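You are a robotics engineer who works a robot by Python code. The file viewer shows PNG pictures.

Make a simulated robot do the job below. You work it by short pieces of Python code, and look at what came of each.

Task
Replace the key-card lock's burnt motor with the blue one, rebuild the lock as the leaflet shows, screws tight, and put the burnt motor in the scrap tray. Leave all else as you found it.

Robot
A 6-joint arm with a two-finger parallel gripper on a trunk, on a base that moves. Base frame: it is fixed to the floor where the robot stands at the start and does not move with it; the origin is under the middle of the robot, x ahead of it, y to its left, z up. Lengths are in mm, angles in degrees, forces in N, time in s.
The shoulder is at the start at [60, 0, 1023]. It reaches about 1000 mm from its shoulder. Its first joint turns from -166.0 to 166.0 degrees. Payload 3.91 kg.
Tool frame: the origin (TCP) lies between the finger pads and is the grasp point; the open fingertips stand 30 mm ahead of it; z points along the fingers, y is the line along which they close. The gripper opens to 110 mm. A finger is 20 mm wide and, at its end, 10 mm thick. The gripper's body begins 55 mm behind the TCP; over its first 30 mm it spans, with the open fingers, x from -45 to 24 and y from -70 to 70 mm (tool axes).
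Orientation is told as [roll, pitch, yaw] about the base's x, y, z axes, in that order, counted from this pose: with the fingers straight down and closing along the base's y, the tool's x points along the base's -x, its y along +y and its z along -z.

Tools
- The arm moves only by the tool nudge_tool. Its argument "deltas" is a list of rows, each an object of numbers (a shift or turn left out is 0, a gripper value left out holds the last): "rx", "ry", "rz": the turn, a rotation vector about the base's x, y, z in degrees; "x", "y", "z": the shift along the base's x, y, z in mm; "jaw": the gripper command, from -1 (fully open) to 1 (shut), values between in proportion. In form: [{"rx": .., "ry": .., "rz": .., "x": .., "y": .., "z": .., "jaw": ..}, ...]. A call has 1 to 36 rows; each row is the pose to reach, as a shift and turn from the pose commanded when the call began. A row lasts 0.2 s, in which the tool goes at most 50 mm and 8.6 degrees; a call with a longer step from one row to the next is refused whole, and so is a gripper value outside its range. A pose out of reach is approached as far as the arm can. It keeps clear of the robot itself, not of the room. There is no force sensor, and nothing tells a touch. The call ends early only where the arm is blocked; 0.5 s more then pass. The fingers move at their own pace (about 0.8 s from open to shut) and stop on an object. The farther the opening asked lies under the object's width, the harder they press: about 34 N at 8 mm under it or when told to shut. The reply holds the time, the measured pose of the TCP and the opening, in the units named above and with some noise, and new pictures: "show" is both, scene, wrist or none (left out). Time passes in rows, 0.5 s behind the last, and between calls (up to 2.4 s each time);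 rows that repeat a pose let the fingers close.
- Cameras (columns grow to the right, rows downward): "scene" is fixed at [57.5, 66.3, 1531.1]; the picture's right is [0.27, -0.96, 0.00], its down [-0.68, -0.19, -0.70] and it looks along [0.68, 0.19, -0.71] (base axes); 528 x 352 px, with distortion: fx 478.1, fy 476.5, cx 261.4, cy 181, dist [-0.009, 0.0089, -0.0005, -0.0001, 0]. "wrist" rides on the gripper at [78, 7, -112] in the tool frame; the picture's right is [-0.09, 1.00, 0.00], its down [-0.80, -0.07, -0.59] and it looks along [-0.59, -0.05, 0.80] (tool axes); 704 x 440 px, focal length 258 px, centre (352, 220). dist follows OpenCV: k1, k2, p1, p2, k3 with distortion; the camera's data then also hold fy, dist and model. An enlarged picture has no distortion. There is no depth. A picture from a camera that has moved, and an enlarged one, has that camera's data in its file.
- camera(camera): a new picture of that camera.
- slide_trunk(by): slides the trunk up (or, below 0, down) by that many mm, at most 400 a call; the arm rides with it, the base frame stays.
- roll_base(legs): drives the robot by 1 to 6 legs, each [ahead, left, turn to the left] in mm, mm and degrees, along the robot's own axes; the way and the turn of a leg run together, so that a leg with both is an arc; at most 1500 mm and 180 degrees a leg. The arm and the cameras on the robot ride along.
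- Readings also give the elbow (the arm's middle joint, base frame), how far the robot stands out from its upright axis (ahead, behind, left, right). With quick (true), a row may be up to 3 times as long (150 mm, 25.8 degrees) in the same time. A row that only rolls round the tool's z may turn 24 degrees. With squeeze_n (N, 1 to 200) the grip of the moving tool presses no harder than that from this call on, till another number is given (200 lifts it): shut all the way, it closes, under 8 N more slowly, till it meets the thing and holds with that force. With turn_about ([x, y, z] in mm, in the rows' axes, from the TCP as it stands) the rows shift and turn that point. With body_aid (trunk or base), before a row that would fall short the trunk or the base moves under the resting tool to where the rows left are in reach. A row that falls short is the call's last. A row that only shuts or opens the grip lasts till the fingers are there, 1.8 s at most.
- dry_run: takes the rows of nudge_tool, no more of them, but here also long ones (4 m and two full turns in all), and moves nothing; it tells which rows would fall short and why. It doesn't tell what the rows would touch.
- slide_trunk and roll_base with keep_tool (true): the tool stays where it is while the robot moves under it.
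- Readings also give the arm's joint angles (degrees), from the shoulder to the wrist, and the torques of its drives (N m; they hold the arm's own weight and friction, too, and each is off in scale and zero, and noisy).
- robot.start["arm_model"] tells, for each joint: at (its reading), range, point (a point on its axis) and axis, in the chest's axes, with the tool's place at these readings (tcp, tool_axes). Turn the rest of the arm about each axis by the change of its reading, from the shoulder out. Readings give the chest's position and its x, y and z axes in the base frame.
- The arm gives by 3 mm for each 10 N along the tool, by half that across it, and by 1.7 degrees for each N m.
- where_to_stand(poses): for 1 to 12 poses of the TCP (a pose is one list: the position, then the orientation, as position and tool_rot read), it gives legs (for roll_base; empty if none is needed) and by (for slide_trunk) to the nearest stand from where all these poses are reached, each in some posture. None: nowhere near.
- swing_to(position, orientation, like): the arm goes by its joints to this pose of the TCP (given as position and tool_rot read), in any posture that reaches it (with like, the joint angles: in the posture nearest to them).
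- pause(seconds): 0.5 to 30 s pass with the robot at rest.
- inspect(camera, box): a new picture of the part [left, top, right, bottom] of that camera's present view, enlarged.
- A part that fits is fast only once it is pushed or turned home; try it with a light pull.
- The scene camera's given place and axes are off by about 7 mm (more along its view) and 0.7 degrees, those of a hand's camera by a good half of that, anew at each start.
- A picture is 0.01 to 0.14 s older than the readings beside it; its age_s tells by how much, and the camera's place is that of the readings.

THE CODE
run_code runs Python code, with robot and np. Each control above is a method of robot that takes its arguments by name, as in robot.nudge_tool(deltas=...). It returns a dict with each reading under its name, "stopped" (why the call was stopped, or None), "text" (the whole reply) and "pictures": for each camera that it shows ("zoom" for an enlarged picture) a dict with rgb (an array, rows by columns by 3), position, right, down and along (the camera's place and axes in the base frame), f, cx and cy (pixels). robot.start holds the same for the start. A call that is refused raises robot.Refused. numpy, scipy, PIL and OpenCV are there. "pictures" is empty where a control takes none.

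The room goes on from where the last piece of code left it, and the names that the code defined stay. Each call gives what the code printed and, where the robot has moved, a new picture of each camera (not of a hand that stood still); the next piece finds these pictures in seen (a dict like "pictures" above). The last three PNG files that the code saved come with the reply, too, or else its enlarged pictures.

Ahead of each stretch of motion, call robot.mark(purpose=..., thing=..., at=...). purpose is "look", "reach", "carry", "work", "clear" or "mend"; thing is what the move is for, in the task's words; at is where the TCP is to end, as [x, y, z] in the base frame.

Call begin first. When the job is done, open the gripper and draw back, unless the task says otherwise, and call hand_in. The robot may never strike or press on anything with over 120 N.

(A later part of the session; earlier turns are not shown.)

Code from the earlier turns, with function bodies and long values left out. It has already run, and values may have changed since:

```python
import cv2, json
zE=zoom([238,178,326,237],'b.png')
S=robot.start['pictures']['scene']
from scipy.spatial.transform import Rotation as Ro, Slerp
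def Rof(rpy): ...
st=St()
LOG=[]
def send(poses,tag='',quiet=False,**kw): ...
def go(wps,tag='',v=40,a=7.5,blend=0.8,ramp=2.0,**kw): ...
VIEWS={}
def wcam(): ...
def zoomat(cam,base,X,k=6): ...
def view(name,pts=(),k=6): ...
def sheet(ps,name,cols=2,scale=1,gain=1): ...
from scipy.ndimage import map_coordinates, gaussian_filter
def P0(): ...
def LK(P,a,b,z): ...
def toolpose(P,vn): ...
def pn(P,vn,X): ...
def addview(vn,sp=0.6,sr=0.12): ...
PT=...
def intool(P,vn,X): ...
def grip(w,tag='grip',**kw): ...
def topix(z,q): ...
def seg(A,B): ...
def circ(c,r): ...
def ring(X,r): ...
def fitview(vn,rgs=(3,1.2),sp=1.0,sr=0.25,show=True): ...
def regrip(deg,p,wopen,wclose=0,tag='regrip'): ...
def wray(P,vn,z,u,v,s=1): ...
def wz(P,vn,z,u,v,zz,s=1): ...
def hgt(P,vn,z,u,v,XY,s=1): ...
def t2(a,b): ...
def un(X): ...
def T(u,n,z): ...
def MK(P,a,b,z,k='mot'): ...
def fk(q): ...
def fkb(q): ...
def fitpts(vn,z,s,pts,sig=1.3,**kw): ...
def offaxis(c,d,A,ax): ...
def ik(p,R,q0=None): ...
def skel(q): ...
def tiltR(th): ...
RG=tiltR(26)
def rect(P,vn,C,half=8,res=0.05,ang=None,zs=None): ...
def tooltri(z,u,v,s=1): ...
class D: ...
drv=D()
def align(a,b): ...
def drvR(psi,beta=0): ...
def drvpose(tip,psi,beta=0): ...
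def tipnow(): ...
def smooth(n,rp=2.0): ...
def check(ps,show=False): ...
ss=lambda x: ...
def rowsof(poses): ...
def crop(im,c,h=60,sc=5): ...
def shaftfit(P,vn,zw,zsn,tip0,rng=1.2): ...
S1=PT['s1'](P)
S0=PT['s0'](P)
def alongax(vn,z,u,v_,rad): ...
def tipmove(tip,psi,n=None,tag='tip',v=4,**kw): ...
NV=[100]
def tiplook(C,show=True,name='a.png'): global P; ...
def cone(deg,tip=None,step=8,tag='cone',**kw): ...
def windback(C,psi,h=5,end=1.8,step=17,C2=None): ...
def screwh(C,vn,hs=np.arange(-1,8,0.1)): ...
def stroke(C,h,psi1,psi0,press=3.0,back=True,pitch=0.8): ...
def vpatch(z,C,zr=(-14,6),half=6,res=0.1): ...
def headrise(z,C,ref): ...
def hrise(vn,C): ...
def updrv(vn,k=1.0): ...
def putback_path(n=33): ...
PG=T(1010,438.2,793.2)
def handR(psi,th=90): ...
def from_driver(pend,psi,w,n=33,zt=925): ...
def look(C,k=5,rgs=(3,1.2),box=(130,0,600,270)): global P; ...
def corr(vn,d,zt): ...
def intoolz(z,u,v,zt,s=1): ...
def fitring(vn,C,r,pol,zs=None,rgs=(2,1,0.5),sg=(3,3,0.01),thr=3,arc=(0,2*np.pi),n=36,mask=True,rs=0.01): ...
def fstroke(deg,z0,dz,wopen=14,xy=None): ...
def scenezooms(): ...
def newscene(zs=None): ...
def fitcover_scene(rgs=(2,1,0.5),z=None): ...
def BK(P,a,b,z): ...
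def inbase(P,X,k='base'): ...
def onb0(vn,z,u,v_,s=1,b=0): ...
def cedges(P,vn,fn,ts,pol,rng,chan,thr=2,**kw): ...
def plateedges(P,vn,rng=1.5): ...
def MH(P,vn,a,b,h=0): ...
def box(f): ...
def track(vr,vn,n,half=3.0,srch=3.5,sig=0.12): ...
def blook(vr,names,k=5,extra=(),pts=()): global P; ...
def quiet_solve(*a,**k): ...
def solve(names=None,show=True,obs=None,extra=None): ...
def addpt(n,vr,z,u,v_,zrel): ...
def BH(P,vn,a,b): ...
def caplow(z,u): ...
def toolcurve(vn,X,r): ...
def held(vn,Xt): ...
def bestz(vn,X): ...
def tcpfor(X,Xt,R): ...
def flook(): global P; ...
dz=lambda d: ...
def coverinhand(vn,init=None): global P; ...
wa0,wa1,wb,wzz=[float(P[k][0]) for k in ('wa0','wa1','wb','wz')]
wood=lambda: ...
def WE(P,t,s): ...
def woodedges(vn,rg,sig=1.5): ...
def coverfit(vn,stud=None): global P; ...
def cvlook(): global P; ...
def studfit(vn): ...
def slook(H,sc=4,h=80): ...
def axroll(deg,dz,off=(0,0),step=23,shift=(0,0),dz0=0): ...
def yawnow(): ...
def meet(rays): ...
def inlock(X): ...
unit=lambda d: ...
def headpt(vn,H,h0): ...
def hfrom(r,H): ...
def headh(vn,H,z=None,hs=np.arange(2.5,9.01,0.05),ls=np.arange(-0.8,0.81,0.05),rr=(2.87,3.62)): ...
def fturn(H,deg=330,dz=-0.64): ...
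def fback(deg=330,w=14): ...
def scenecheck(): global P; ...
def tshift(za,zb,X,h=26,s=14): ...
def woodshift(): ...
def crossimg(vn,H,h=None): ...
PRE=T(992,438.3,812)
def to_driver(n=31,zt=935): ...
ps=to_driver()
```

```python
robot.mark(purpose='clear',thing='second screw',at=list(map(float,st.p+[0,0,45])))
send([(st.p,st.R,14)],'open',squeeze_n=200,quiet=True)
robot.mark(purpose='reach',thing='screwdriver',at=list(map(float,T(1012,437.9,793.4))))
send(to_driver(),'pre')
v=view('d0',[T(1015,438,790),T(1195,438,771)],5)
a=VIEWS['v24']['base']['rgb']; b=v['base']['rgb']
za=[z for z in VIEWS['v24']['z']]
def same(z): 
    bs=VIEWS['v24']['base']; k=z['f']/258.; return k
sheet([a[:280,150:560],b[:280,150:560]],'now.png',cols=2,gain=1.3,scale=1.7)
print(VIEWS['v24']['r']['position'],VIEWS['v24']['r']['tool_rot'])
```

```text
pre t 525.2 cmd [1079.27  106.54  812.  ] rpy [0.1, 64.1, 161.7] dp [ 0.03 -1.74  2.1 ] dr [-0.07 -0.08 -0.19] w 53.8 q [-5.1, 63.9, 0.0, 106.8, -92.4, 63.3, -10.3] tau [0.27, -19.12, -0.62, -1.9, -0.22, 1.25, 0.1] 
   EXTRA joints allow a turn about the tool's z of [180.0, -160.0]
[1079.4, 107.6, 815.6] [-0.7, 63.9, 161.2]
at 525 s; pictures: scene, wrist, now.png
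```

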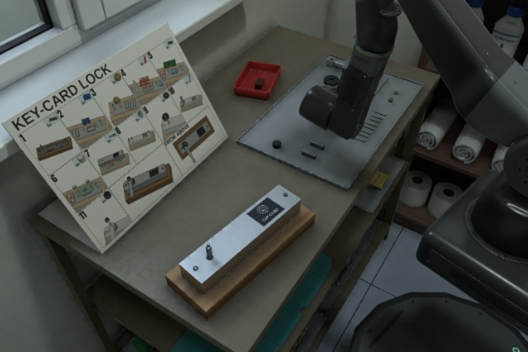

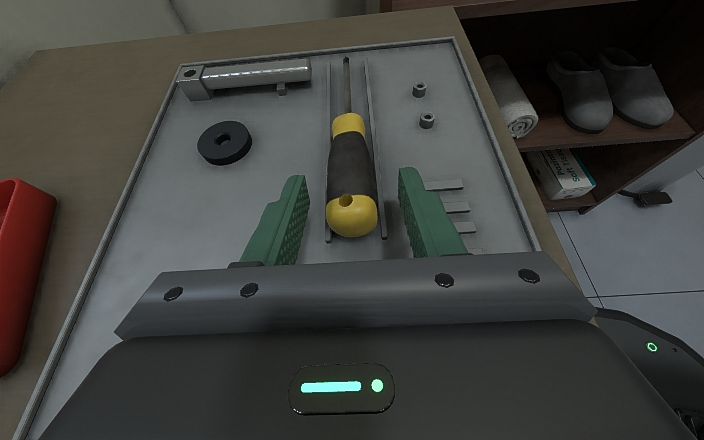

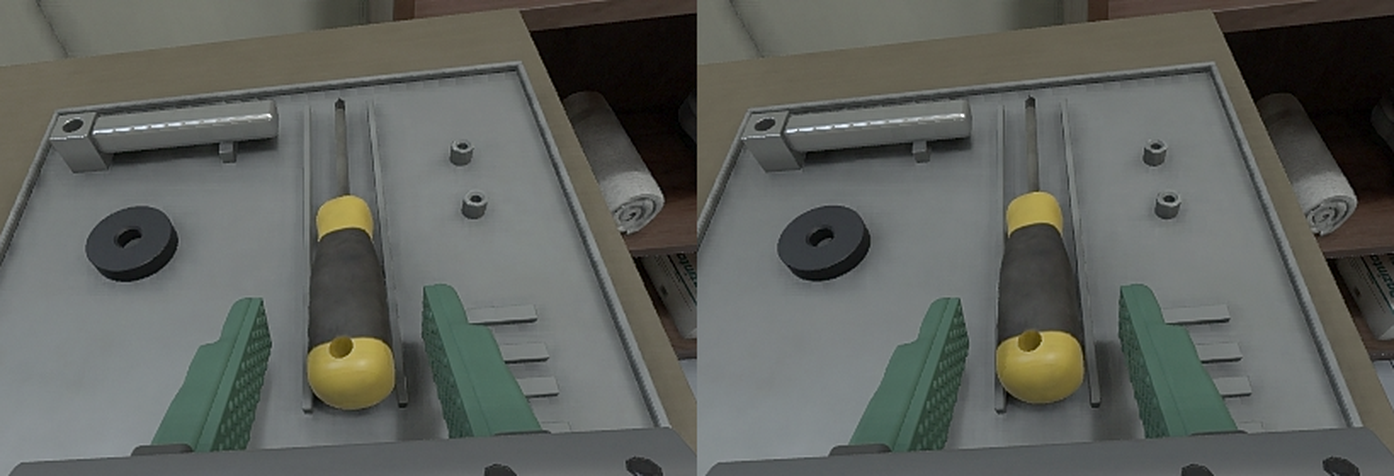

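```python
addview('d0',1.2,.2); P=P0()
def handle(vn):
    b=VIEWS[vn]['base']; im=b['rgb'].astype(float); m=((im[...,0]+im[...,1])/2-im[...,2]>28)&(im[...,0]>=im[...,1]*0.98); m[:,:300]=0; m[:,400:]=0; m[262:]=0
    n,lab,s,c=cv2.connectedComponentsWithStats(m.astype(np.uint8)); out=[]
    for i in np.argsort(-s[1:,4])[:2]+1:
        x,y,w,h,_=s[i]; out.append((y,x+w/2-.5,y+h/2-.5,w,h))
    out.sort(); return [(np.round(o[1:],1).tolist()) for o in out]
for k in ('v24','d0','v25','v26'):
    hh=handle(k); b=VIEWS[k]['base']
    if 'v_'+k not in P: addview(k,1.2,.2); P=P0()
    p_,R_=VIEWS[k]['p'],VIEWS[k]['R']
    X=[wz(P,k,b,u_,v_,zz_) for (u_,v_,_,_),zz_ in zip(hh,(778,781))]
    print(k,hh,[np.round(intool(P,k,x),1) for x in X],np.round(P['v_'+k],1))
```

```text
v24 [[352.0, 127.0, 33.0, 25.0], [356.0, 218.5, 51.0, 42.0]] [array([ 12.8,   0.9, 103.8]), array([-21.9,   0.8,  25.9])] [ 0.  0. -0. -0. -0.  0.]
d0 [[348.0, 124.0, 33.0, 25.0], [351.0, 214.5, 51.0, 42.0]] [array([ 14.5,  -2.3, 107.2]), array([-20.5,  -2.4,  28.7])] [0. 0. 0. 0. 0. 0.]
v25 [[348.5, 125.0, 38.0, 29.0], [351.5, 232.0, 60.0, 49.0]] [array([21.5, -0.9, 79.9]), array([-13.2,  -1.3,   1.7])] [-0.5 -0.7  0.3 -0.  -0.  -0.1]
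v26 [[348.5, 125.0, 38.0, 29.0], [352.5, 232.0, 58.0, 49.0]] [array([21.6, -0.9, 79.5]), array([-13.1,  -0.8,   1.5])] [-0.  0.  0.  0.  0.  0.]
at 525 s; pictures: none, as the robot has not moved
```

```python
GD=T(1015,439.3,793.4)
go([(GD,RG,49,7)],'in',blend=0)
v=view('d1',[T(1012,438,795)],5); addview('d1',1.2,.2); P=P0(); print(handle('d1'))
grip(0)
v=view('d2',[T(1012,438,795)],5); addview('d2',1.2,.2); P=P0(); print(handle('d2'))
sheet([VIEWS['v26']['base']['rgb'][:280,250:460],v['base']['rgb'][:280,250:460]],'now.png',cols=2,gain=1.3,scale=3)
```

```text
in t 527.3 cmd [1101.43  100.3   793.4 ] rpy [0.7, 64.0, 162.2] dp [-0.23 -0.9   2.3 ] dr [-0.29  0.09 -0.23] w 49.8 q [-1.7, 66.5, 0.0, 104.9, -96.0, 62.8, -9.7] tau [0.38, -19.66, -0.89, -1.97, -0.26, 1.22, 0.07] 
   EXTRA joints allow a turn about the tool's z of [180.0, -160.0]
[[349.5, 127.0, 38.0, 29.0], [354.0, 235.5, 61.0, 48.0]]
grip t 528.3 cmd [1101.43  100.3   793.4 ] rpy [-0.6, 64.0, 161.2] dp [ 0.27 -0.8   2.1 ] dr [ 0.25 -0.08 -0.06] w 32.5 q [-1.5, 66.6, 0.0, 105.0, -96.7, 62.9, -8.9] tau [0.64, -18.6, -1.07, -0.72, -0.01, 0.56, 0.06] 
   EXTRA joints allow a turn about the tool's z of [180.0, -160.0]
[[349.5, 127.0, 38.0, 29.0], [354.0, 235.5, 61.0, 48.0]]
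at 528 s; pictures: scene, wrist, now.png
```

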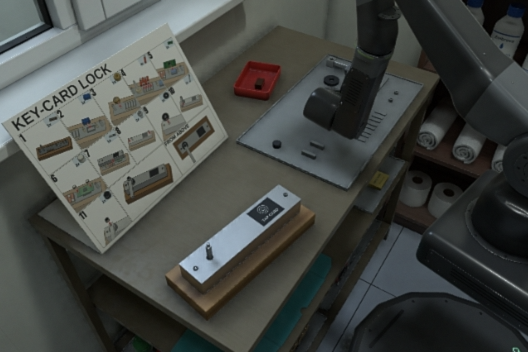

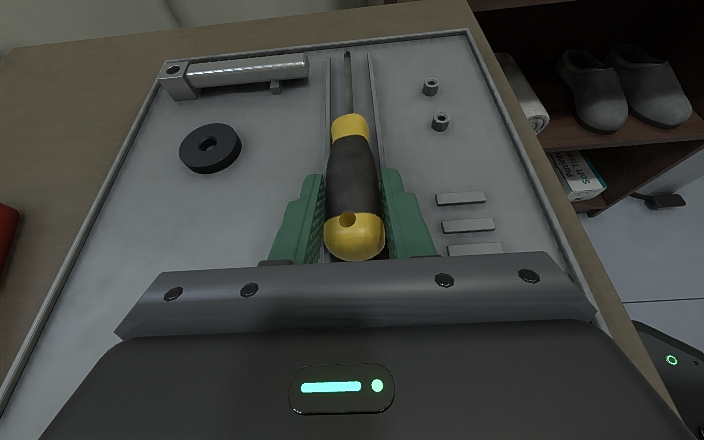

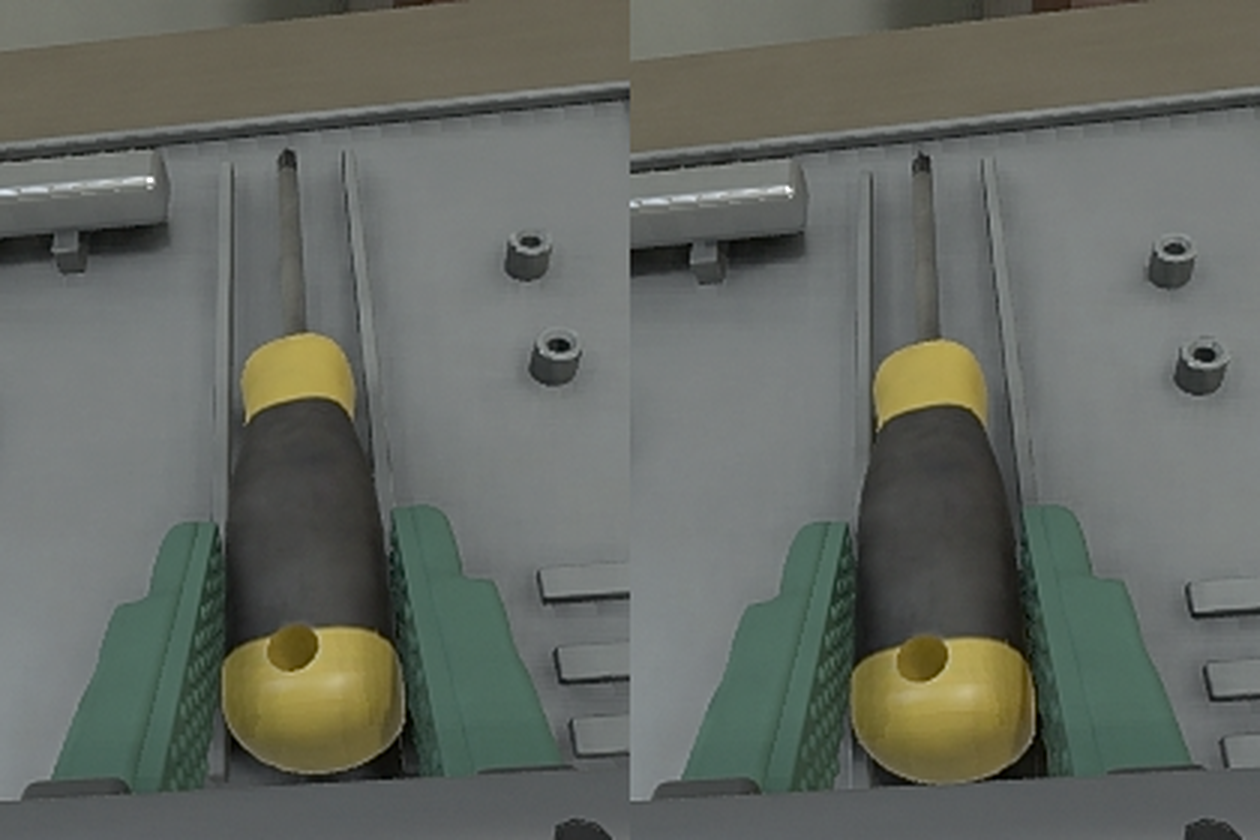

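```python
newscene(); P=fitcover_scene(z=833.06); SZ1=VIEWS['S']['z']
H1=LK(P,203.0,0.1,0); H0=LK(P,-33.1,0.2,0); S1=H1+[0,0,4.2]; S0=H0+[0,0,4.2]
drv.tip=np.array([60.8,-1.2,176.6]); drv.ax=unit(np.array([0.385,-0.009,0.923])); GD0=st.p.copy()
def pickup_path(t1,psi1,n=24):
    ps=[(st.p+[0,0,h],RG,0) for h in (3,10,22)]; t0=ps[-1][0]+RG@drv.tip; Rerr=Ro.from_matrix(drvR(161.8,87).T@RG).as_rotvec(); tt=t1+[0,0,16]
    for s in smooth(n+1,2.5)[1:]:
        tip=t0+(tt-t0)*ss((s-0.03)/0.92); tip[2]=t0[2]+(890-t0[2])*np.sin(np.clip(s/0.42,0,1)*np.pi/2)+(tt[2]-890)*ss((s-0.72)/0.28)
        R=drvR(161.8+(psi1-161.8)*ss(s),87*(1-ss(s/0.92)))@Ro.from_rotvec(Rerr*(1-s)).as_matrix()
        ps.append((tip-R@drv.tip,R,0))
    ps+=[drvpose(t1+[0,0,h],psi1) for h in (9,3,0)]
    return ps
ps=pickup_path(S1+[0,0,6],174); check(ps)
print(np.round([np.r_[un(p[0]+p[1]@drv.tip),p[0][2]] for p in ps]).astype(int).tolist())
print(robot.dry_run(deltas=rowsof(ps))['text'][:400])
```

```text
cover [513.85 282.8  833.06 -27.51] vs start [ 0.66  1.04  0.   -0.43] [40, 12, 40, 12, 8, 8, 8, 8] 0.02
rows 30 max step [35.8  6.3] qmin [-29.28  16.85   0.    89.59 -96.49  53.12 -95.45] qmax [ -1.37  66.44   0.   110.97  24.92  72.19  -9.66] max dq [ 3.21  5.31  0.    2.55 10.26  2.69  8.55]
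[[1200, 440, 774, 796], [1200, 440, 781, 803], [1200, 440, 793, 815], [1200, 440, 806, 829], [1196, 440, 821, 849], [1183, 439, 836, 872], [1165, 438, 849, 896], [1140, 436, 862, 921], [1110, 434, 872, 946], [1076, 431, 880, 970], [1038, 429, 886, 991], [998, 426, 889, 1010], [955, 423, 890, 1026], [912, 419, 890, 1039], [869, 416, 890, 1050], [826, 413, 890, 1059], [784, 410, 890, 1067], [745, 407, 890, 1071], [709, 404, 890, 1075], [677, 402, 889, 1076], [649, 400, 885, 1072], [627, 398, 879, 1066], [611, 397, 872, 1058], [602, 397, 865, 1051], [600, 396, 861, 1047], [600, 396, 859, 1046], [600, 396, 859, 1046], [600, 396, 852, 1039], [600, 396, 846, 1033], [600, 396, 843, 1030]]
every row is in reach
at 528 s; pictures: scene, wrist, 1721_zoom.png, 1722_zoom.png, 1723_zoom.png
```

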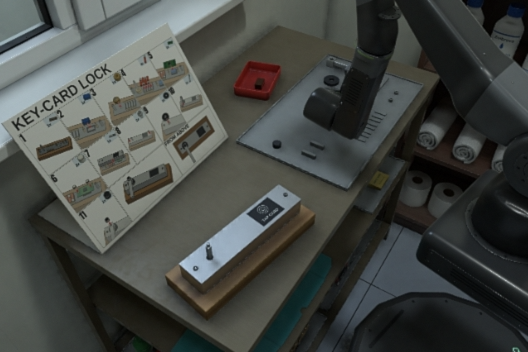

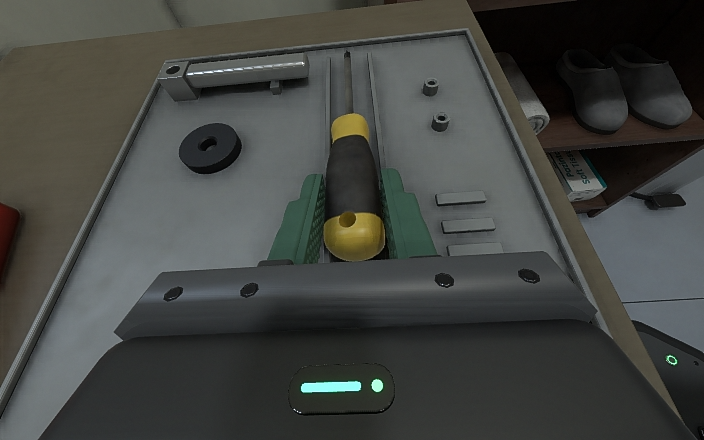

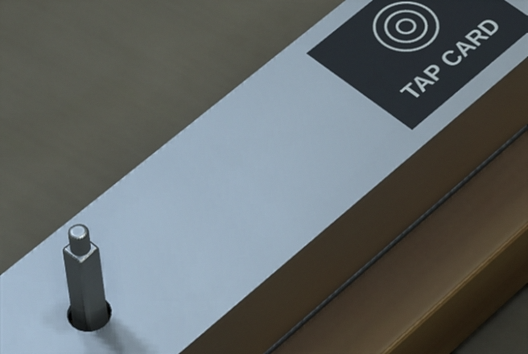

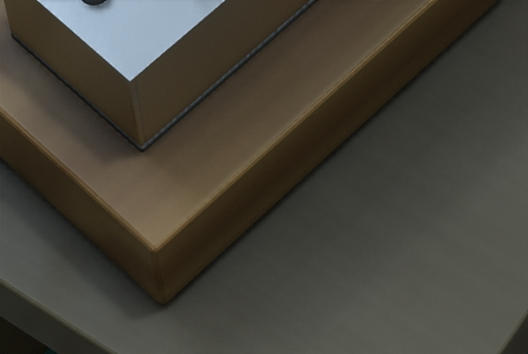

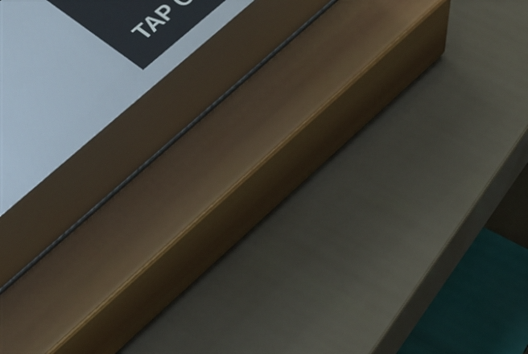

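```python
robot.mark(purpose='carry',thing='screwdriver to the far screw',at=list(map(float,ps[-1][0])))
send(ps,'driver'); drv.psi=174
vn,d=tiplook(S1)
```

```text
driver t 534.6 cmd [ 705.81  188.39 1029.66] rpy [0.7, -22.3, 173.6] dp [-0.41  0.91  1.14] dr [-0.17 -0.32 -0.23] w 32.6 q [-29.7, 22.7, 0.0, 91.5, 24.5, 66.2, -94.6] tau [0.45, -12.54, -1.03, -9.85, -0.58, -0.26, 0.07] 
   EXTRA joints allow a turn about the tool's z of [260.0, -70.0]
t174 hand delta [-0.1   2.07 -0.14 -0.05 -0.29 -0.09] n 91 tip by hand pose - C [0.86 1.93 5.8 ]
shaft [694.065, 189.766, -0.005, 0.011, 3.102] [27, 28, 29, 28] [0.2, 0.18, 0.28, 0.29]
   tip by shaft - C [0.11 0.64] in tool [ 60.25   0.17 176.84]
at 535 s; pictures: scene, wrist, a.png
```

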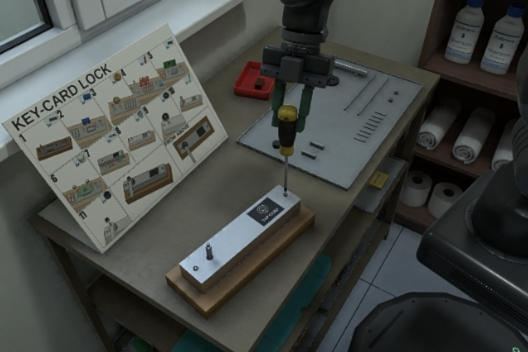

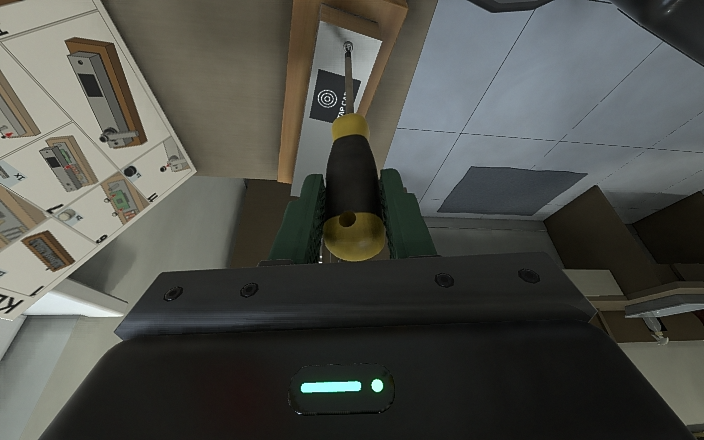

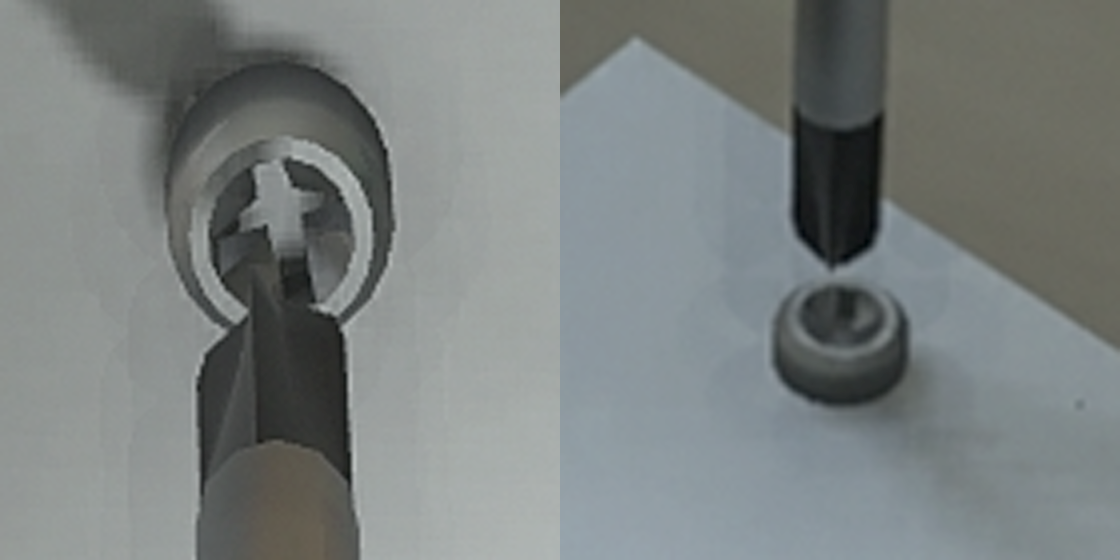

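```python
t_act=np.r_[P['shaft'][:2],S1[2]+5.8]
p_,R_=toolpose(P,vn); drv.tip=np.array([60.25,0.17,176.84])
OFF=t_act-tipnow(); print('actual - commanded tip',OFF)
robot.mark(purpose='work',thing='far screw, tighten with the screwdriver',at=list(map(float,drvpose(S1-OFF-[0,0,4.6],120)[0])))
ent=S1-OFF
send([drvpose(ent+[0,0,h],174) for h in (5,3,0.5,-2.2,-4.6)],'seat')
def lockmoved():
    S2=scenezooms(); out=[]
    for i,X in ((3,LK(P,wa0,-wb,wzz)),(0,LK(P,215.9,-29.5,0))):
        try: out.append(tshift(SZ1[i],S2[i],X,h=20,s=22))
        except Exception as e: out.append(np.array([99,99]))
    return out
def tq(n=6):
    a=[]; 
    for _ in range(n):
        r=robot.camera(camera='wrist')
        if 'joint torques' not in r: break
        a.append(r['joint torques'])
    return np.round(np.mean(a,0),2) if a else np.array(st.last['joint torques'])
print(tq(),lockmoved())
vn,d=tiplook(S1)
```

```text
actual - commanded tip [ 0.85  1.94 -0.2 ]
seat t 536.0 cmd [ 705.7   187.75 1019.26] rpy [0.3, -22.3, 173.8] dp [-0.7   0.35  3.34] dr [ 0.2  -0.36 -0.19] w 32.6 q [-29.7, 23.1, 0.0, 92.5, 24.8, 64.6, -95.2] tau [-0.09, -10.11, -0.96, -7.95, -0.12, 0.19, 0.05] 
   EXTRA joints allow a turn about the tool's z of [260.0, -70.0]
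[ -0.09 -10.11  -0.96  -7.95  -0.12   0.19   0.05] [array([-0.01, -0.03]), array([0.03, 0.04])]
t175 hand delta [ 0.21  1.48  1.82  0.09 -0.17 -0.15] n 86 tip by hand pose - C [-0.09 -0.12 -2.61]
shaft [694.066, 188.946, 0.004, 0.008, 3.085] [28, 27, 29, 28] [0.25, 0.15, 0.27, 0.34]
   tip by shaft - C [ 0.11 -0.18] in tool [ 60.44   0.21 176.76]
at 536 s; pictures: scene, wrist, a.png
```

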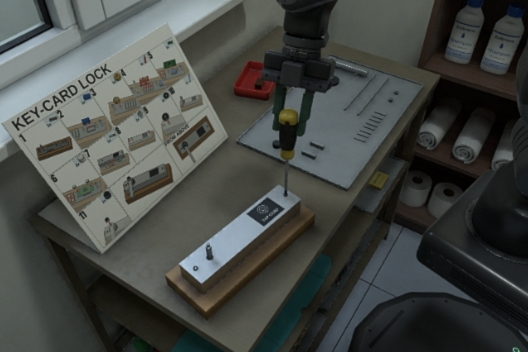

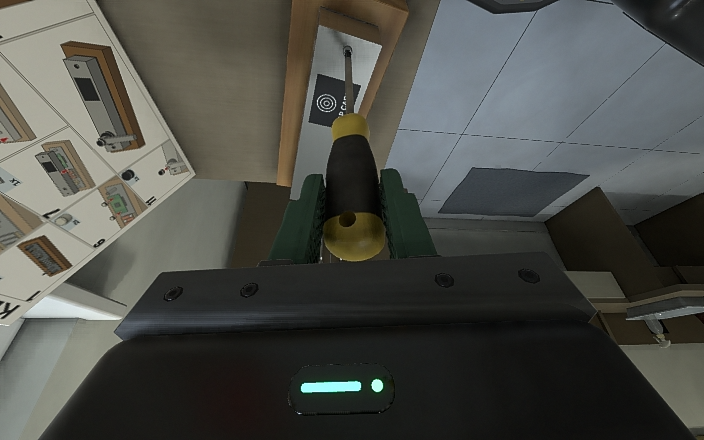

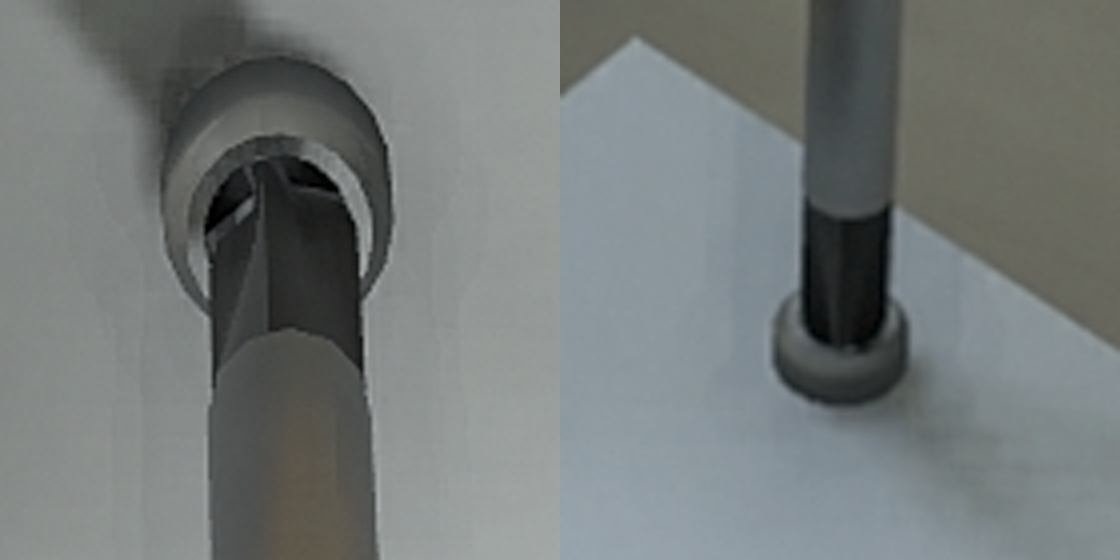

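```python
TIP=tipnow()-[0,0,1.0]
def tstep(deg,tip):
    n=int(np.ceil(abs(deg)/8)); psi0=drv.psi; t0=tipnow()
    send([drvpose(t0+(tip-t0)*(i+1)/n,psi0+deg*(i+1)/n) for i in range(n)],'tighten',quiet=True); drv.psi=psi0+deg
    r=st.last; dr=Ro.from_matrix(Rof(r['tool_rot'])@st.R.T).as_rotvec(degrees=True); m=lockmoved()
    print('psi',drv.psi,'tau',r['joint torques'],'dr',np.round(dr,2),'dz',round(r['position'][2]-st.p[2],1),'w',r['width'],'lock',m)
    return r['joint torques'][6],max(np.abs(m[0]).max(),np.abs(m[1]).max())
def headpics(C):
    b=wcam(); zw=zoomat('wrist',b,C+[0,0,3],6); zs=zoomat('scene',S,topix(S,pn(P,'S',C+[0,0,10])),6)
    NV[0]+=1; vn='t%d'%NV[0]; VIEWS[vn]=dict(base=b,z=[zw],p=st.p.copy(),R=st.R.copy(),r={k:v for k,v in st.last.items() if k!='pictures'}); addview(vn,1.2,.2)
    return [crop(zw['rgb'],topix(zw,pn(P0(),vn,C-OFF)),50,3.2),crop(zs['rgb'],topix(zs,pn(P,'S',C+[0,0,3])),32,5)]
ims=[]
for i in range(5):
    t7,m=tstep(-12,TIP); ims+=headpics(S1)
    if abs(t7-0.06)>0.2 or m>0.8: break
P=P0(); sheet(ims[0::2]+ims[1::2],'now.png',cols=len(ims)//2,gain=1.4,scale=min(1,4.4/(len(ims)//2)))
```

```text
psi 162 tau [0.0, -8.33, -0.86, -7.22, -0.44, 0.21, 0.15] dr [ 0.06 -0.27 -0.15] dz 4.7 w 32.6 lock [array([-0.02, -0.03]), array([0.04, 0.07])]
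psi 150 tau [0.38, -7.9, -0.85, -7.15, -0.46, 0.17, 0.13] dr [-0.    0.07 -0.07] dz 3.2 w 32.6 lock [array([-0.  , -0.03]), array([0.04, 0.12])]
psi 138 tau [0.11, -7.73, -1.11, -7.32, -0.26, 0.4, 0.18] dr [ 0.42 -0.3  -0.1 ] dz 3.3 w 32.5 lock [array([-0.01, -0.04]), array([0.02, 0.1 ])]
psi 126 tau [0.47, -7.33, -1.02, -6.56, -0.35, 0.56, 0.14] dr [ 0.27 -0.1  -0.19] dz 3.7 w 32.5 lock [array([-0.  , -0.02]), array([-0.01, -0.08])]
psi 114 tau [0.26, -6.57, -0.62, -5.9, -0.21, 0.36, 0.21] dr [ 0.36 -0.41  0.3 ] dz 4.4 w 32.5 lock [array([-0.01, -0.04]), array([ 0.02, -0.08])]
at 540 s; pictures: scene, wrist, now.png
```

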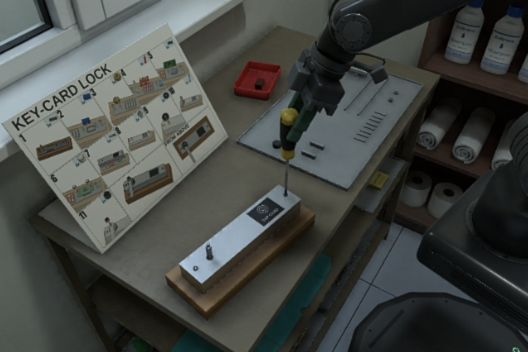

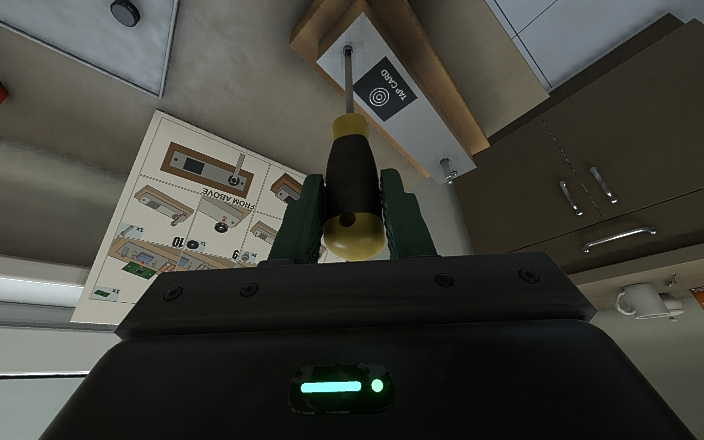

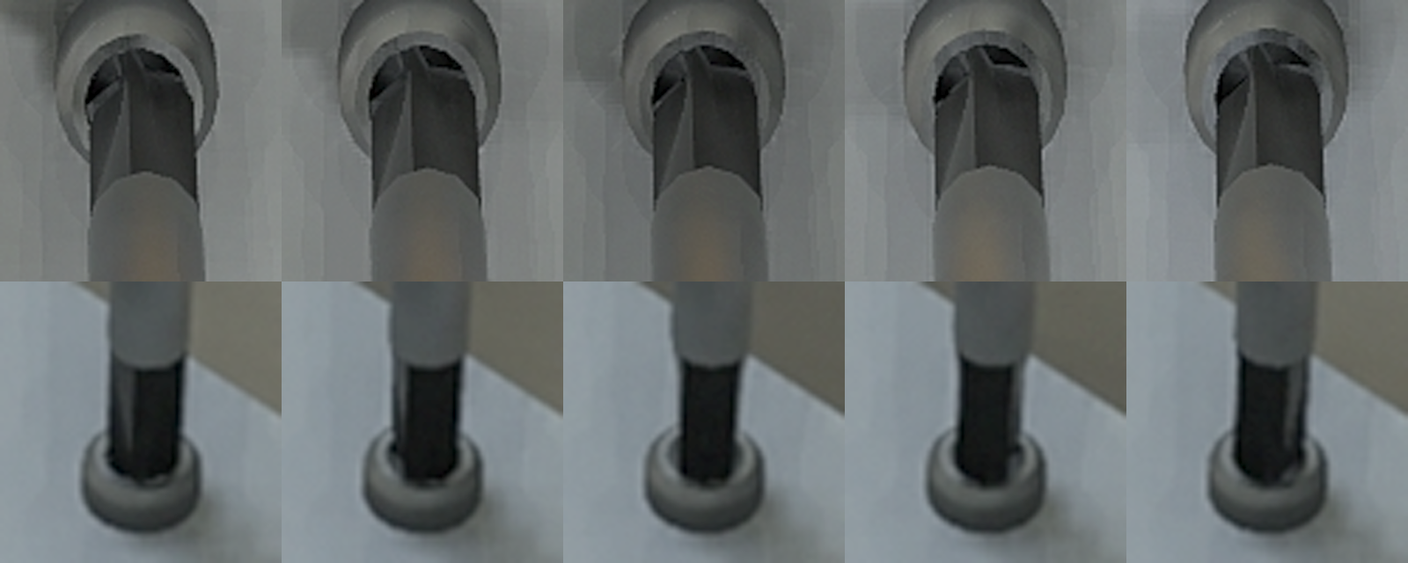

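```python
ims=[]
for i in range(5):
    t7,m=tstep(-12,TIP); ims+=headpics(S1)
    if abs(t7-0.06)>0.3 or m>0.8: break
P=P0(); sheet(ims[0::2]+ims[1::2],'now.png',cols=len(ims)//2,gain=1.4,scale=min(1,4.4/(len(ims)//2)))
```

```text
psi 102 tau [0.12, -6.2, -0.73, -7.5, -0.11, -0.08, 0.16] dr [ 0.5  -0.61  0.42] dz 4.6 w 32.5 lock [array([-0.  , -0.03]), array([0.04, 0.09])]
psi 90 tau [-0.17, -6.47, -0.87, -6.58, -0.3, -0.18, 0.16] dr [ 0.56 -0.51  0.29] dz 4.7 w 32.3 lock [array([ 0.  , -0.03]), array([0.05, 0.18])]
psi 78 tau [0.03, -5.58, -1.13, -7.16, 0.09, -0.52, 0.17] dr [ 0.4  -0.33  0.31] dz 5.0 w 32.3 lock [array([ 0.01, -0.03]), array([0.05, 0.17])]
psi 66 tau [0.35, -6.87, -0.9, -6.31, -0.23, -0.53, 0.25] dr [ 0.38 -0.53  0.47] dz 3.9 w 32.3 lock [array([-0.01, -0.03]), array([0.04, 0.12])]
psi 54 tau [0.1, -6.31, -0.9, -6.86, 0.08, 0.12, 0.25] dr [ 0.58 -0.49  0.59] dz 4.1 w 32.3 lock [array([-0.  , -0.04]), array([0.04, 0.12])]
at 544 s; pictures: scene, wrist, now.png
```

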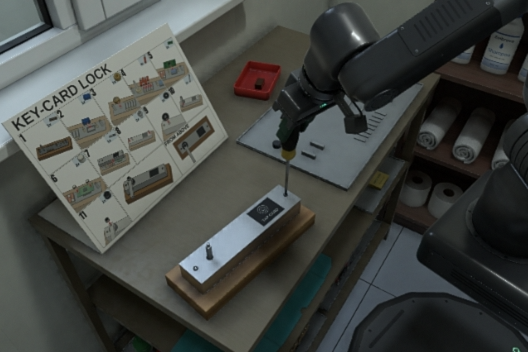

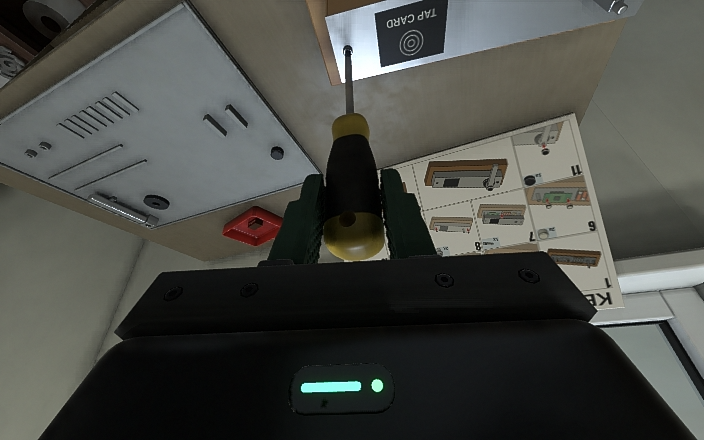

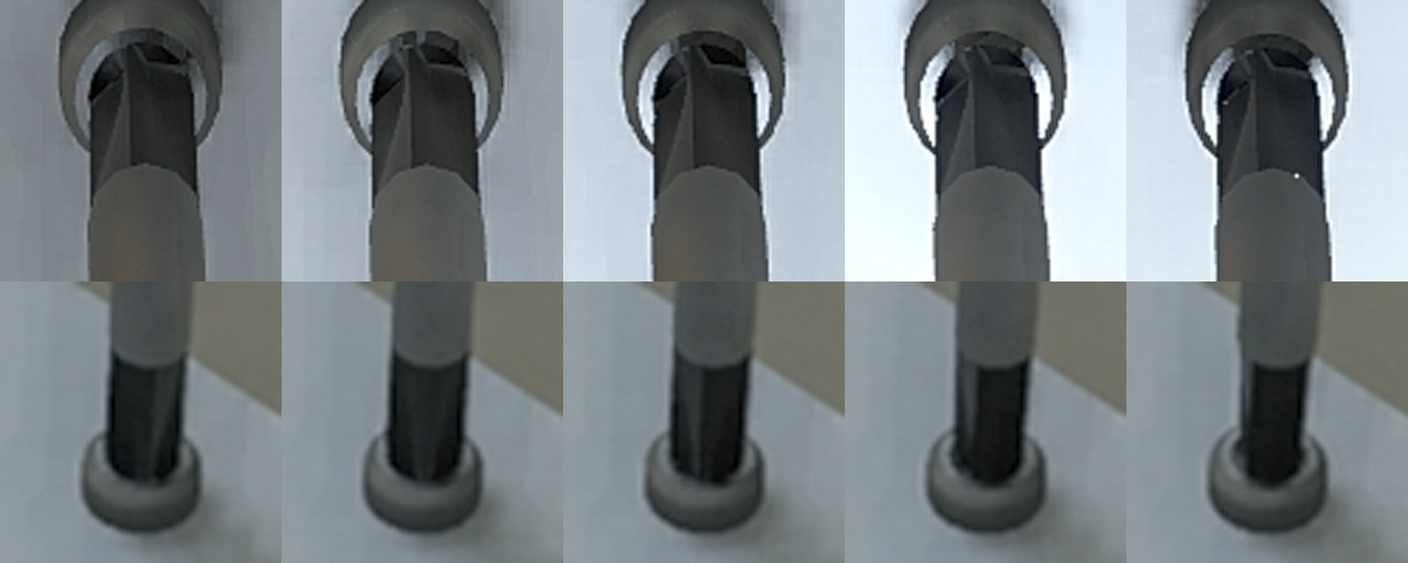

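```python
ims=[]
for i in range(5):
    t7,m=tstep(-12,TIP); ims+=headpics(S1)
    if abs(t7-0.06)>0.34 or m>0.8: break
P=P0(); sheet(ims[0::2]+ims[1::2],'now.png',cols=len(ims)//2,gain=1.4,scale=min(1,4.4/(len(ims)//2)))
```

```text
psi 42 tau [0.07, -6.61, -1.1, -5.81, 0.26, -0.45, 0.21] dr [ 0.74 -0.35  0.65] dz 4.8 w 32.3 lock [array([-0.01, -0.04]), array([0.04, 0.11])]
psi 30 tau [0.27, -6.86, -0.77, -5.79, 0.17, -0.27, 0.16] dr [ 0.55 -0.33  0.54] dz 3.8 w 32.3 lock [array([-0.01, -0.04]), array([ 0.02, -0.04])]
psi 18 tau [0.46, -9.09, -0.97, -6.72, 0.09, -0.09, 0.22] dr [ 0.33 -0.59  0.47] dz 5.4 w 32.3 lock [array([-0.01, -0.03]), array([-0.  , -0.06])]
psi 6 tau [0.15, -9.14, -1.01, -6.08, 0.26, -0.64, 0.27] dr [-0.09 -0.57  0.45] dz 3.7 w 32.3 lock [array([-0.02, -0.03]), array([-0.01, -0.05])]
psi -6 tau [0.82, -10.53, -0.64, -7.35, 0.02, -0.4, 0.32] dr [-0.08 -0.25  0.79] dz 4.8 w 32.3 lock [array([-0.05,  0.02]), array([-0.01, -0.04])]
at 548 s; pictures: scene, wrist, now.png
```

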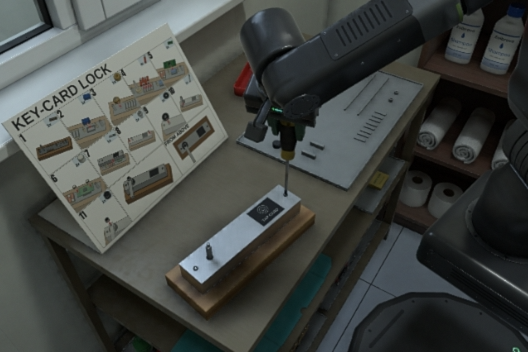

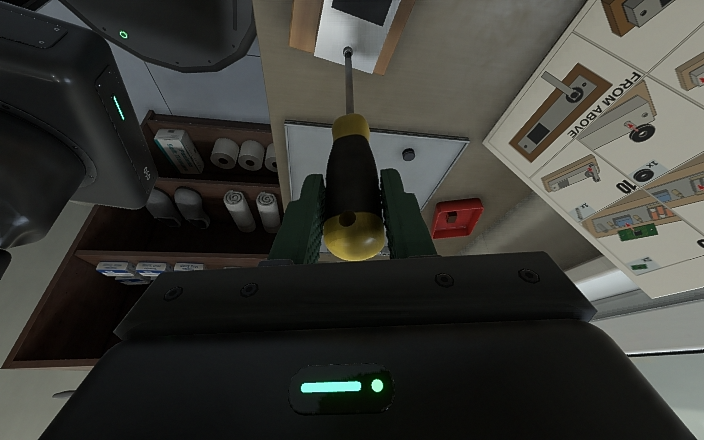

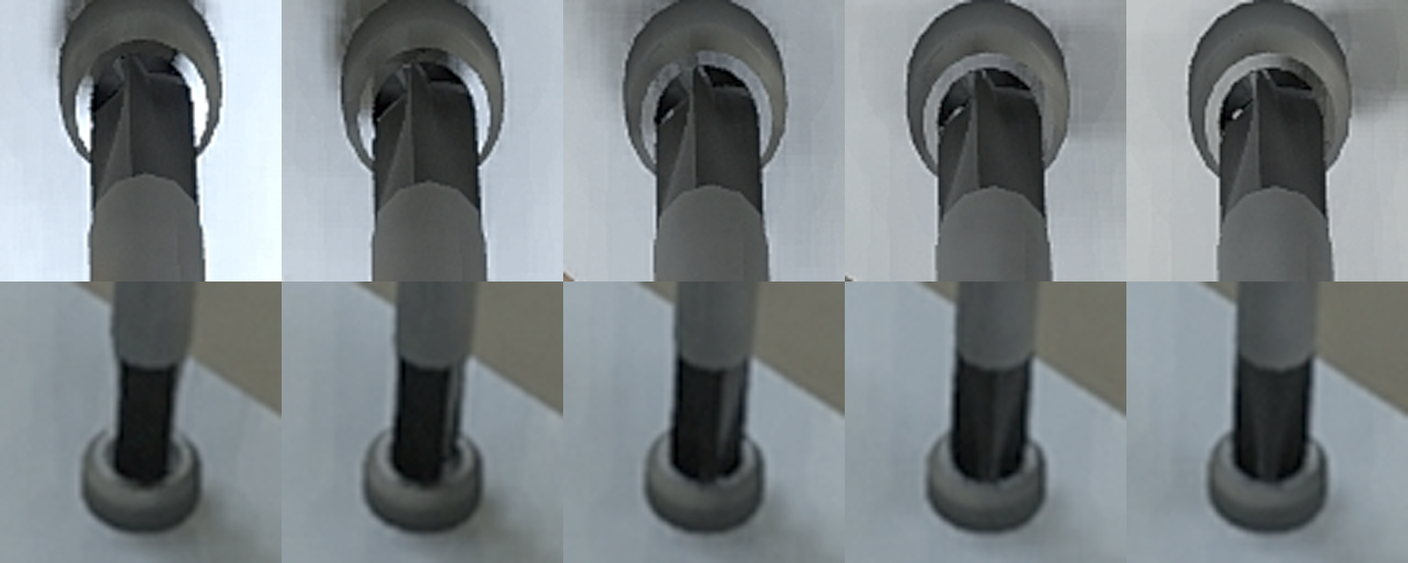

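```python
ims=[]
for i in range(5):
    t7,m=tstep(-8,TIP); ims+=headpics(S1)
    if abs(t7-0.06)>0.42 or m>0.8: break
P=P0(); sheet(ims[0::2]+ims[1::2],'now.png',cols=len(ims)//2,gain=1.4,scale=min(1,4.4/(len(ims)//2)))
print(st.last['joint angles'])
```

```text
psi -14 tau [0.67, -11.53, -0.82, -7.01, -0.09, -0.2, 0.25] dr [ 0.09 -0.19  0.87] dz 3.6 w 32.3 lock [array([-0.05, -0.  ]), array([-0.01, -0.05])]
psi -22 tau [0.64, -11.47, -0.97, -6.74, 0.1, -0.25, 0.19] dr [ 0.11 -0.32  0.51] dz 3.8 w 32.3 lock [array([-0.03, -0.03]), array([-0.01, -0.04])]
psi -30 tau [1.08, -12.03, -0.62, -6.5, 0.27, -0.09, 0.26] dr [ 0.1  -0.47  1.04] dz 4.3 w 32.3 lock [array([-0.02, -0.03]), array([-0.01, -0.03])]
psi -38 tau [0.72, -11.55, -0.88, -6.94, -0.02, -0.1, 0.11] dr [ 0.09 -0.4   0.84] dz 4.1 w 32.3 lock [array([-0.01, -0.  ]), array([-0.02, -0.02])]
psi -46 tau [0.45, -12.33, -1.04, -7.07, 0.3, -0.25, 0.23] dr [ 0.45 -0.26  1.12] dz 3.9 w 32.3 lock [array([-0.01, -0.02]), array([-0.02, -0.02])]
[-49.1, 32.0, 0.0, 85.9, -10.9, 82.2, 157.1]
at 552 s; pictures: scene, wrist, now.png
```

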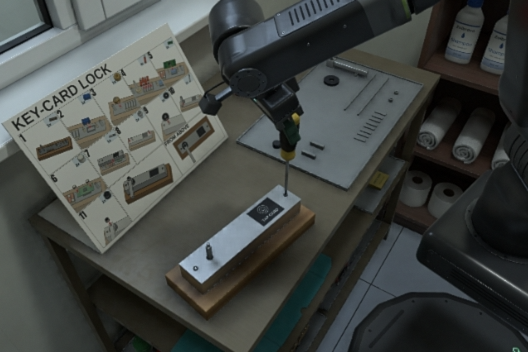

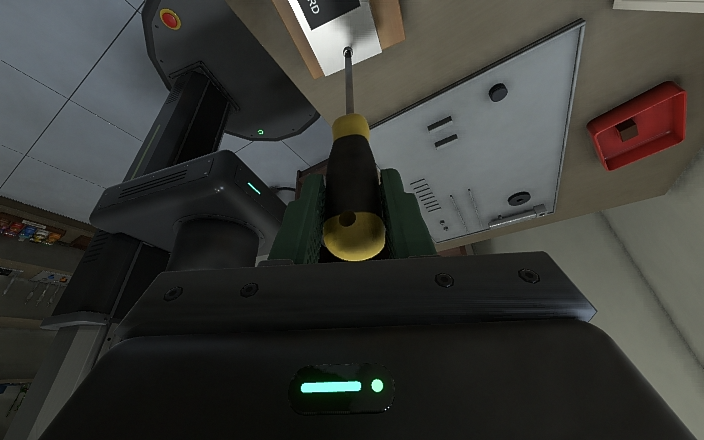

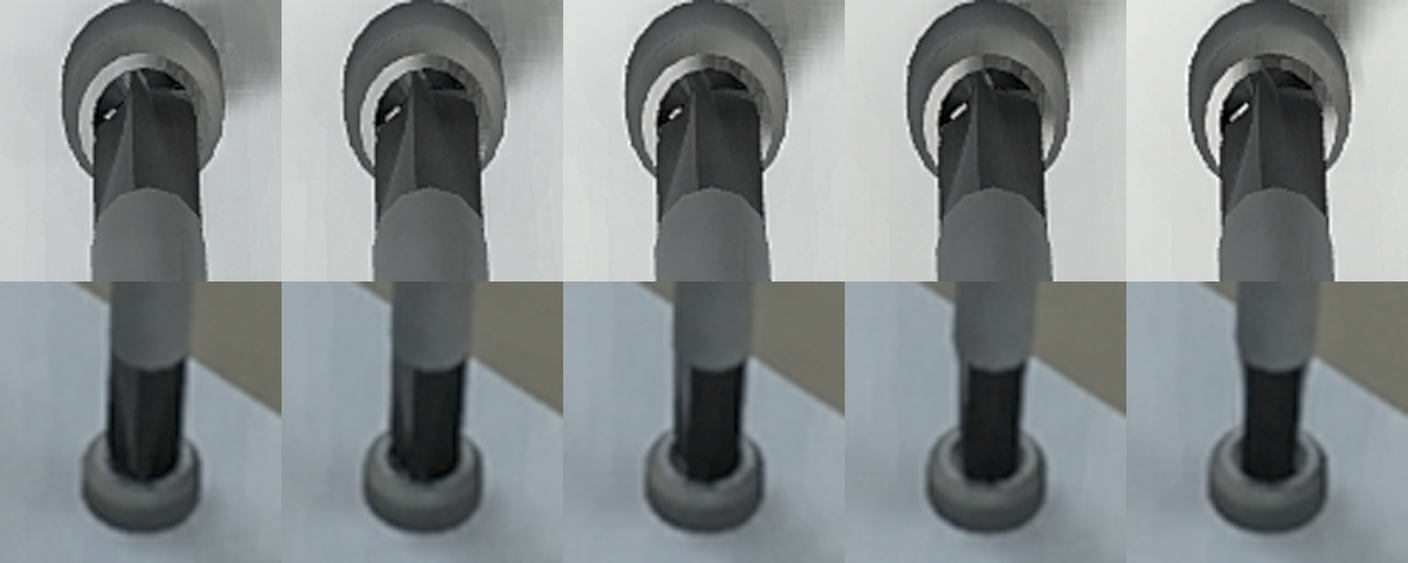

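```python
S2=scenezooms()
def g_(a): return cv2.GaussianBlur(cv2.cvtColor(a,cv2.COLOR_RGB2GRAY).astype(np.float32),(0,0),0.8)
def pshift(za,zb,box,s=10):
    l,t,r,b=box; T_=g_(za['rgb'])[t:b,l:r]; I=g_(zb['rgb'])[t-s:b+s,l-s:r+s]; m=cv2.matchTemplate(I,T_,cv2.TM_CCOEFF_NORMED); _,mx,_,q=cv2.minMaxLoc(m)
    f=lambda a,b,c:(a-c)/(2*(a-2*b+c)); return np.round([q[0]-s+f(*m[q[1],q[0]-1:q[0]+2]),q[1]-s+f(*m[q[1]-1:q[1]+2,q[0]]),mx],2)
u=topix(S2[0],pn(P,'S',S1)); print(u, topix(S2[0],pn(P,'S',S1+[0,0,1]))-u)
sheet([crop(z_['rgb'],u+[0,4],30,8) for z_ in (zE,SZ1[0],S2[0])],'now.png',cols=3,gain=1.3)
ui,vi=np.round(u).astype(int)
for nm,X in (('label',PT['lab2'](P)),('label',PT['lab1'](P)),('label',PT['lab3'](P)),('label',PT['lab4'](P)),('corner',PT['covFR'](P)),('corner',PT['covFL'](P))):
    a_,b_=np.round(topix(S2[0],pn(P,'S',X))).astype(int)
    try: print(nm,a_,b_,pshift(SZ1[0],zE,(a_-12,b_-12,a_+12,b_+12)),pshift(SZ1[0],S2[0],(a_-12,b_-12,a_+12,b_+12)))
    except Exception as e: print(nm,a_,b_,'x')
bx=(ui-17,vi+6,ui+17,vi+24)
print('head',pshift(SZ1[0],zE,bx),pshift(SZ1[0],S2[0],bx))
```

```text
[284.71  93.16] [ 0.1  -2.08]
label 281 184 [-0.1  -0.08  1.  ] [-0.06  0.07  1.  ]
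label 176 113 [-0.65  0.47  0.99] [-0.02  0.09  1.  ]
label 155 291 [0.85 0.58 1.  ] [-0.05  0.05  1.  ]
label 49 215 [0.22 1.15 1.  ] [-0.04  0.09  1.  ]
corner 379 126 [-0.47 -0.84  0.99] [-0.03  0.07  1.  ]
corner 243 38 [-1.43  0.    1.  ] [-0.    0.09  1.  ]
head [-0.94  0.08  1.  ] [-0.09  0.36  0.93]
at 552 s; pictures: now.png
```

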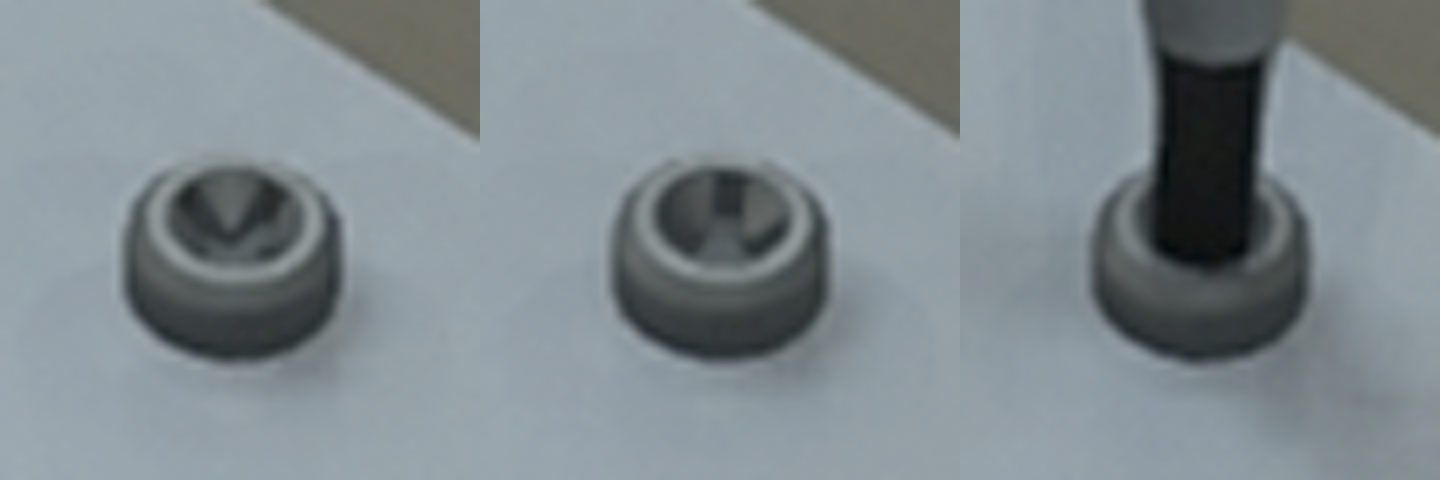

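```python
send([drvpose(TIP+[0,0,h],-44) for h in (2.5,6,10,13)],'lift'); drv.psi=-44
S3=scenezooms()
def rimshift(za,zb,C,Cb=None,s=6,r0=2.4,r1=4.0):
    """shift of the head's top rim only (masked match)"""
    c=topix(za,pn(P,'S',C)); ui,vi=np.round(c).astype(int); h=16
    yy,xx=np.mgrid[vi-h:vi+h,ui-h:ui+h]; J=np.stack([topix(za,pn(P,'S',C+d))-c for d in ([1,0,0],[0,1,0])],1); q=np.einsum('ij,abj->abi',np.linalg.inv(J),np.stack([xx-c[0],yy-c[1]],-1)); rr=np.linalg.norm(q,axis=-1); m=(rr>r0)&(rr<r1)
    A_=g_(za['rgb']); B_=g_(zb['rgb']); a=A_[yy[m],xx[m]]; a=(a-a.mean())/a.std(); best=(-9,)
    for du in np.arange(-s,s,.1):
        for dv in np.arange(-s,s,.1):
            b=map_coordinates(B_,[yy[m]+dv,xx[m]+du],order=1); sc=np.mean(a*(b-b.mean())/b.std())
            if sc>best[0]: best=(sc,du,dv)
    return np.round(best,2)
print('orig vs snug',rimshift(SZ1[0],zE,S1,s=3),'now vs snug',rimshift(SZ1[0],S3[0],S1,s=3),'bottom',pshift(SZ1[0],S3[0],bx), 'corner',pshift(SZ1[0],S3[0],(367,114,391,138)))
vn,d=tiplook(S1,show=False); print(headh(vn,H1,hs=np.arange(2,6,.05))[:3])
sheet([crop(z_['rgb'],u+[0,4],30,8) for z_ in (zE,SZ1[0],S3[0])]+[cv2.resize((255*(rect(P,vn,S1-[0,0,.3],5.5,0.02)/255.)**(1/1.4)).astype(np.uint8),(480,480))],'now.png',cols=3,gain=1.3)
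```

```text
lift t 553.2 cmd [ 682.83  194.51 1031.26] rpy [0.5, -22.9, -44.2] dp [-0.73 -0.51  0.64] dr [-0.22 -0.15 -0.11] w 32.3 q [-49.0, 31.2, 0.0, 85.2, -10.7, 83.9, 155.8] tau [0.74, -15.44, -0.99, -9.41, -1.35, 0.25, 0.06] 
   EXTRA joints allow a turn about the tool's z of [10.0, -320.0]
orig vs snug [ 0.98 -0.9   0.  ] now vs snug [0.98 0.   0.3 ] bottom [-0.12  0.15  0.99] corner [-0.04  0.05  1.  ]
t196 hand delta [-0.5  -0.12  0.26 -0.1   0.06  0.02] n 34 tip by hand pose - C [-1.55 -2.39  7.86]
shaft [693.29, 186.174, -0.016, 0.002, 3.048] [27, 28, 29, 28] [0.16, 0.25, 0.09, 0.17]
   tip by shaft - C [-0.66 -2.96] in tool [ 59.29   0.37 177.24]
(np.float64(4.0), np.float64(-0.05), 1.72)
at 553 s; pictures: scene, wrist, now.png
```

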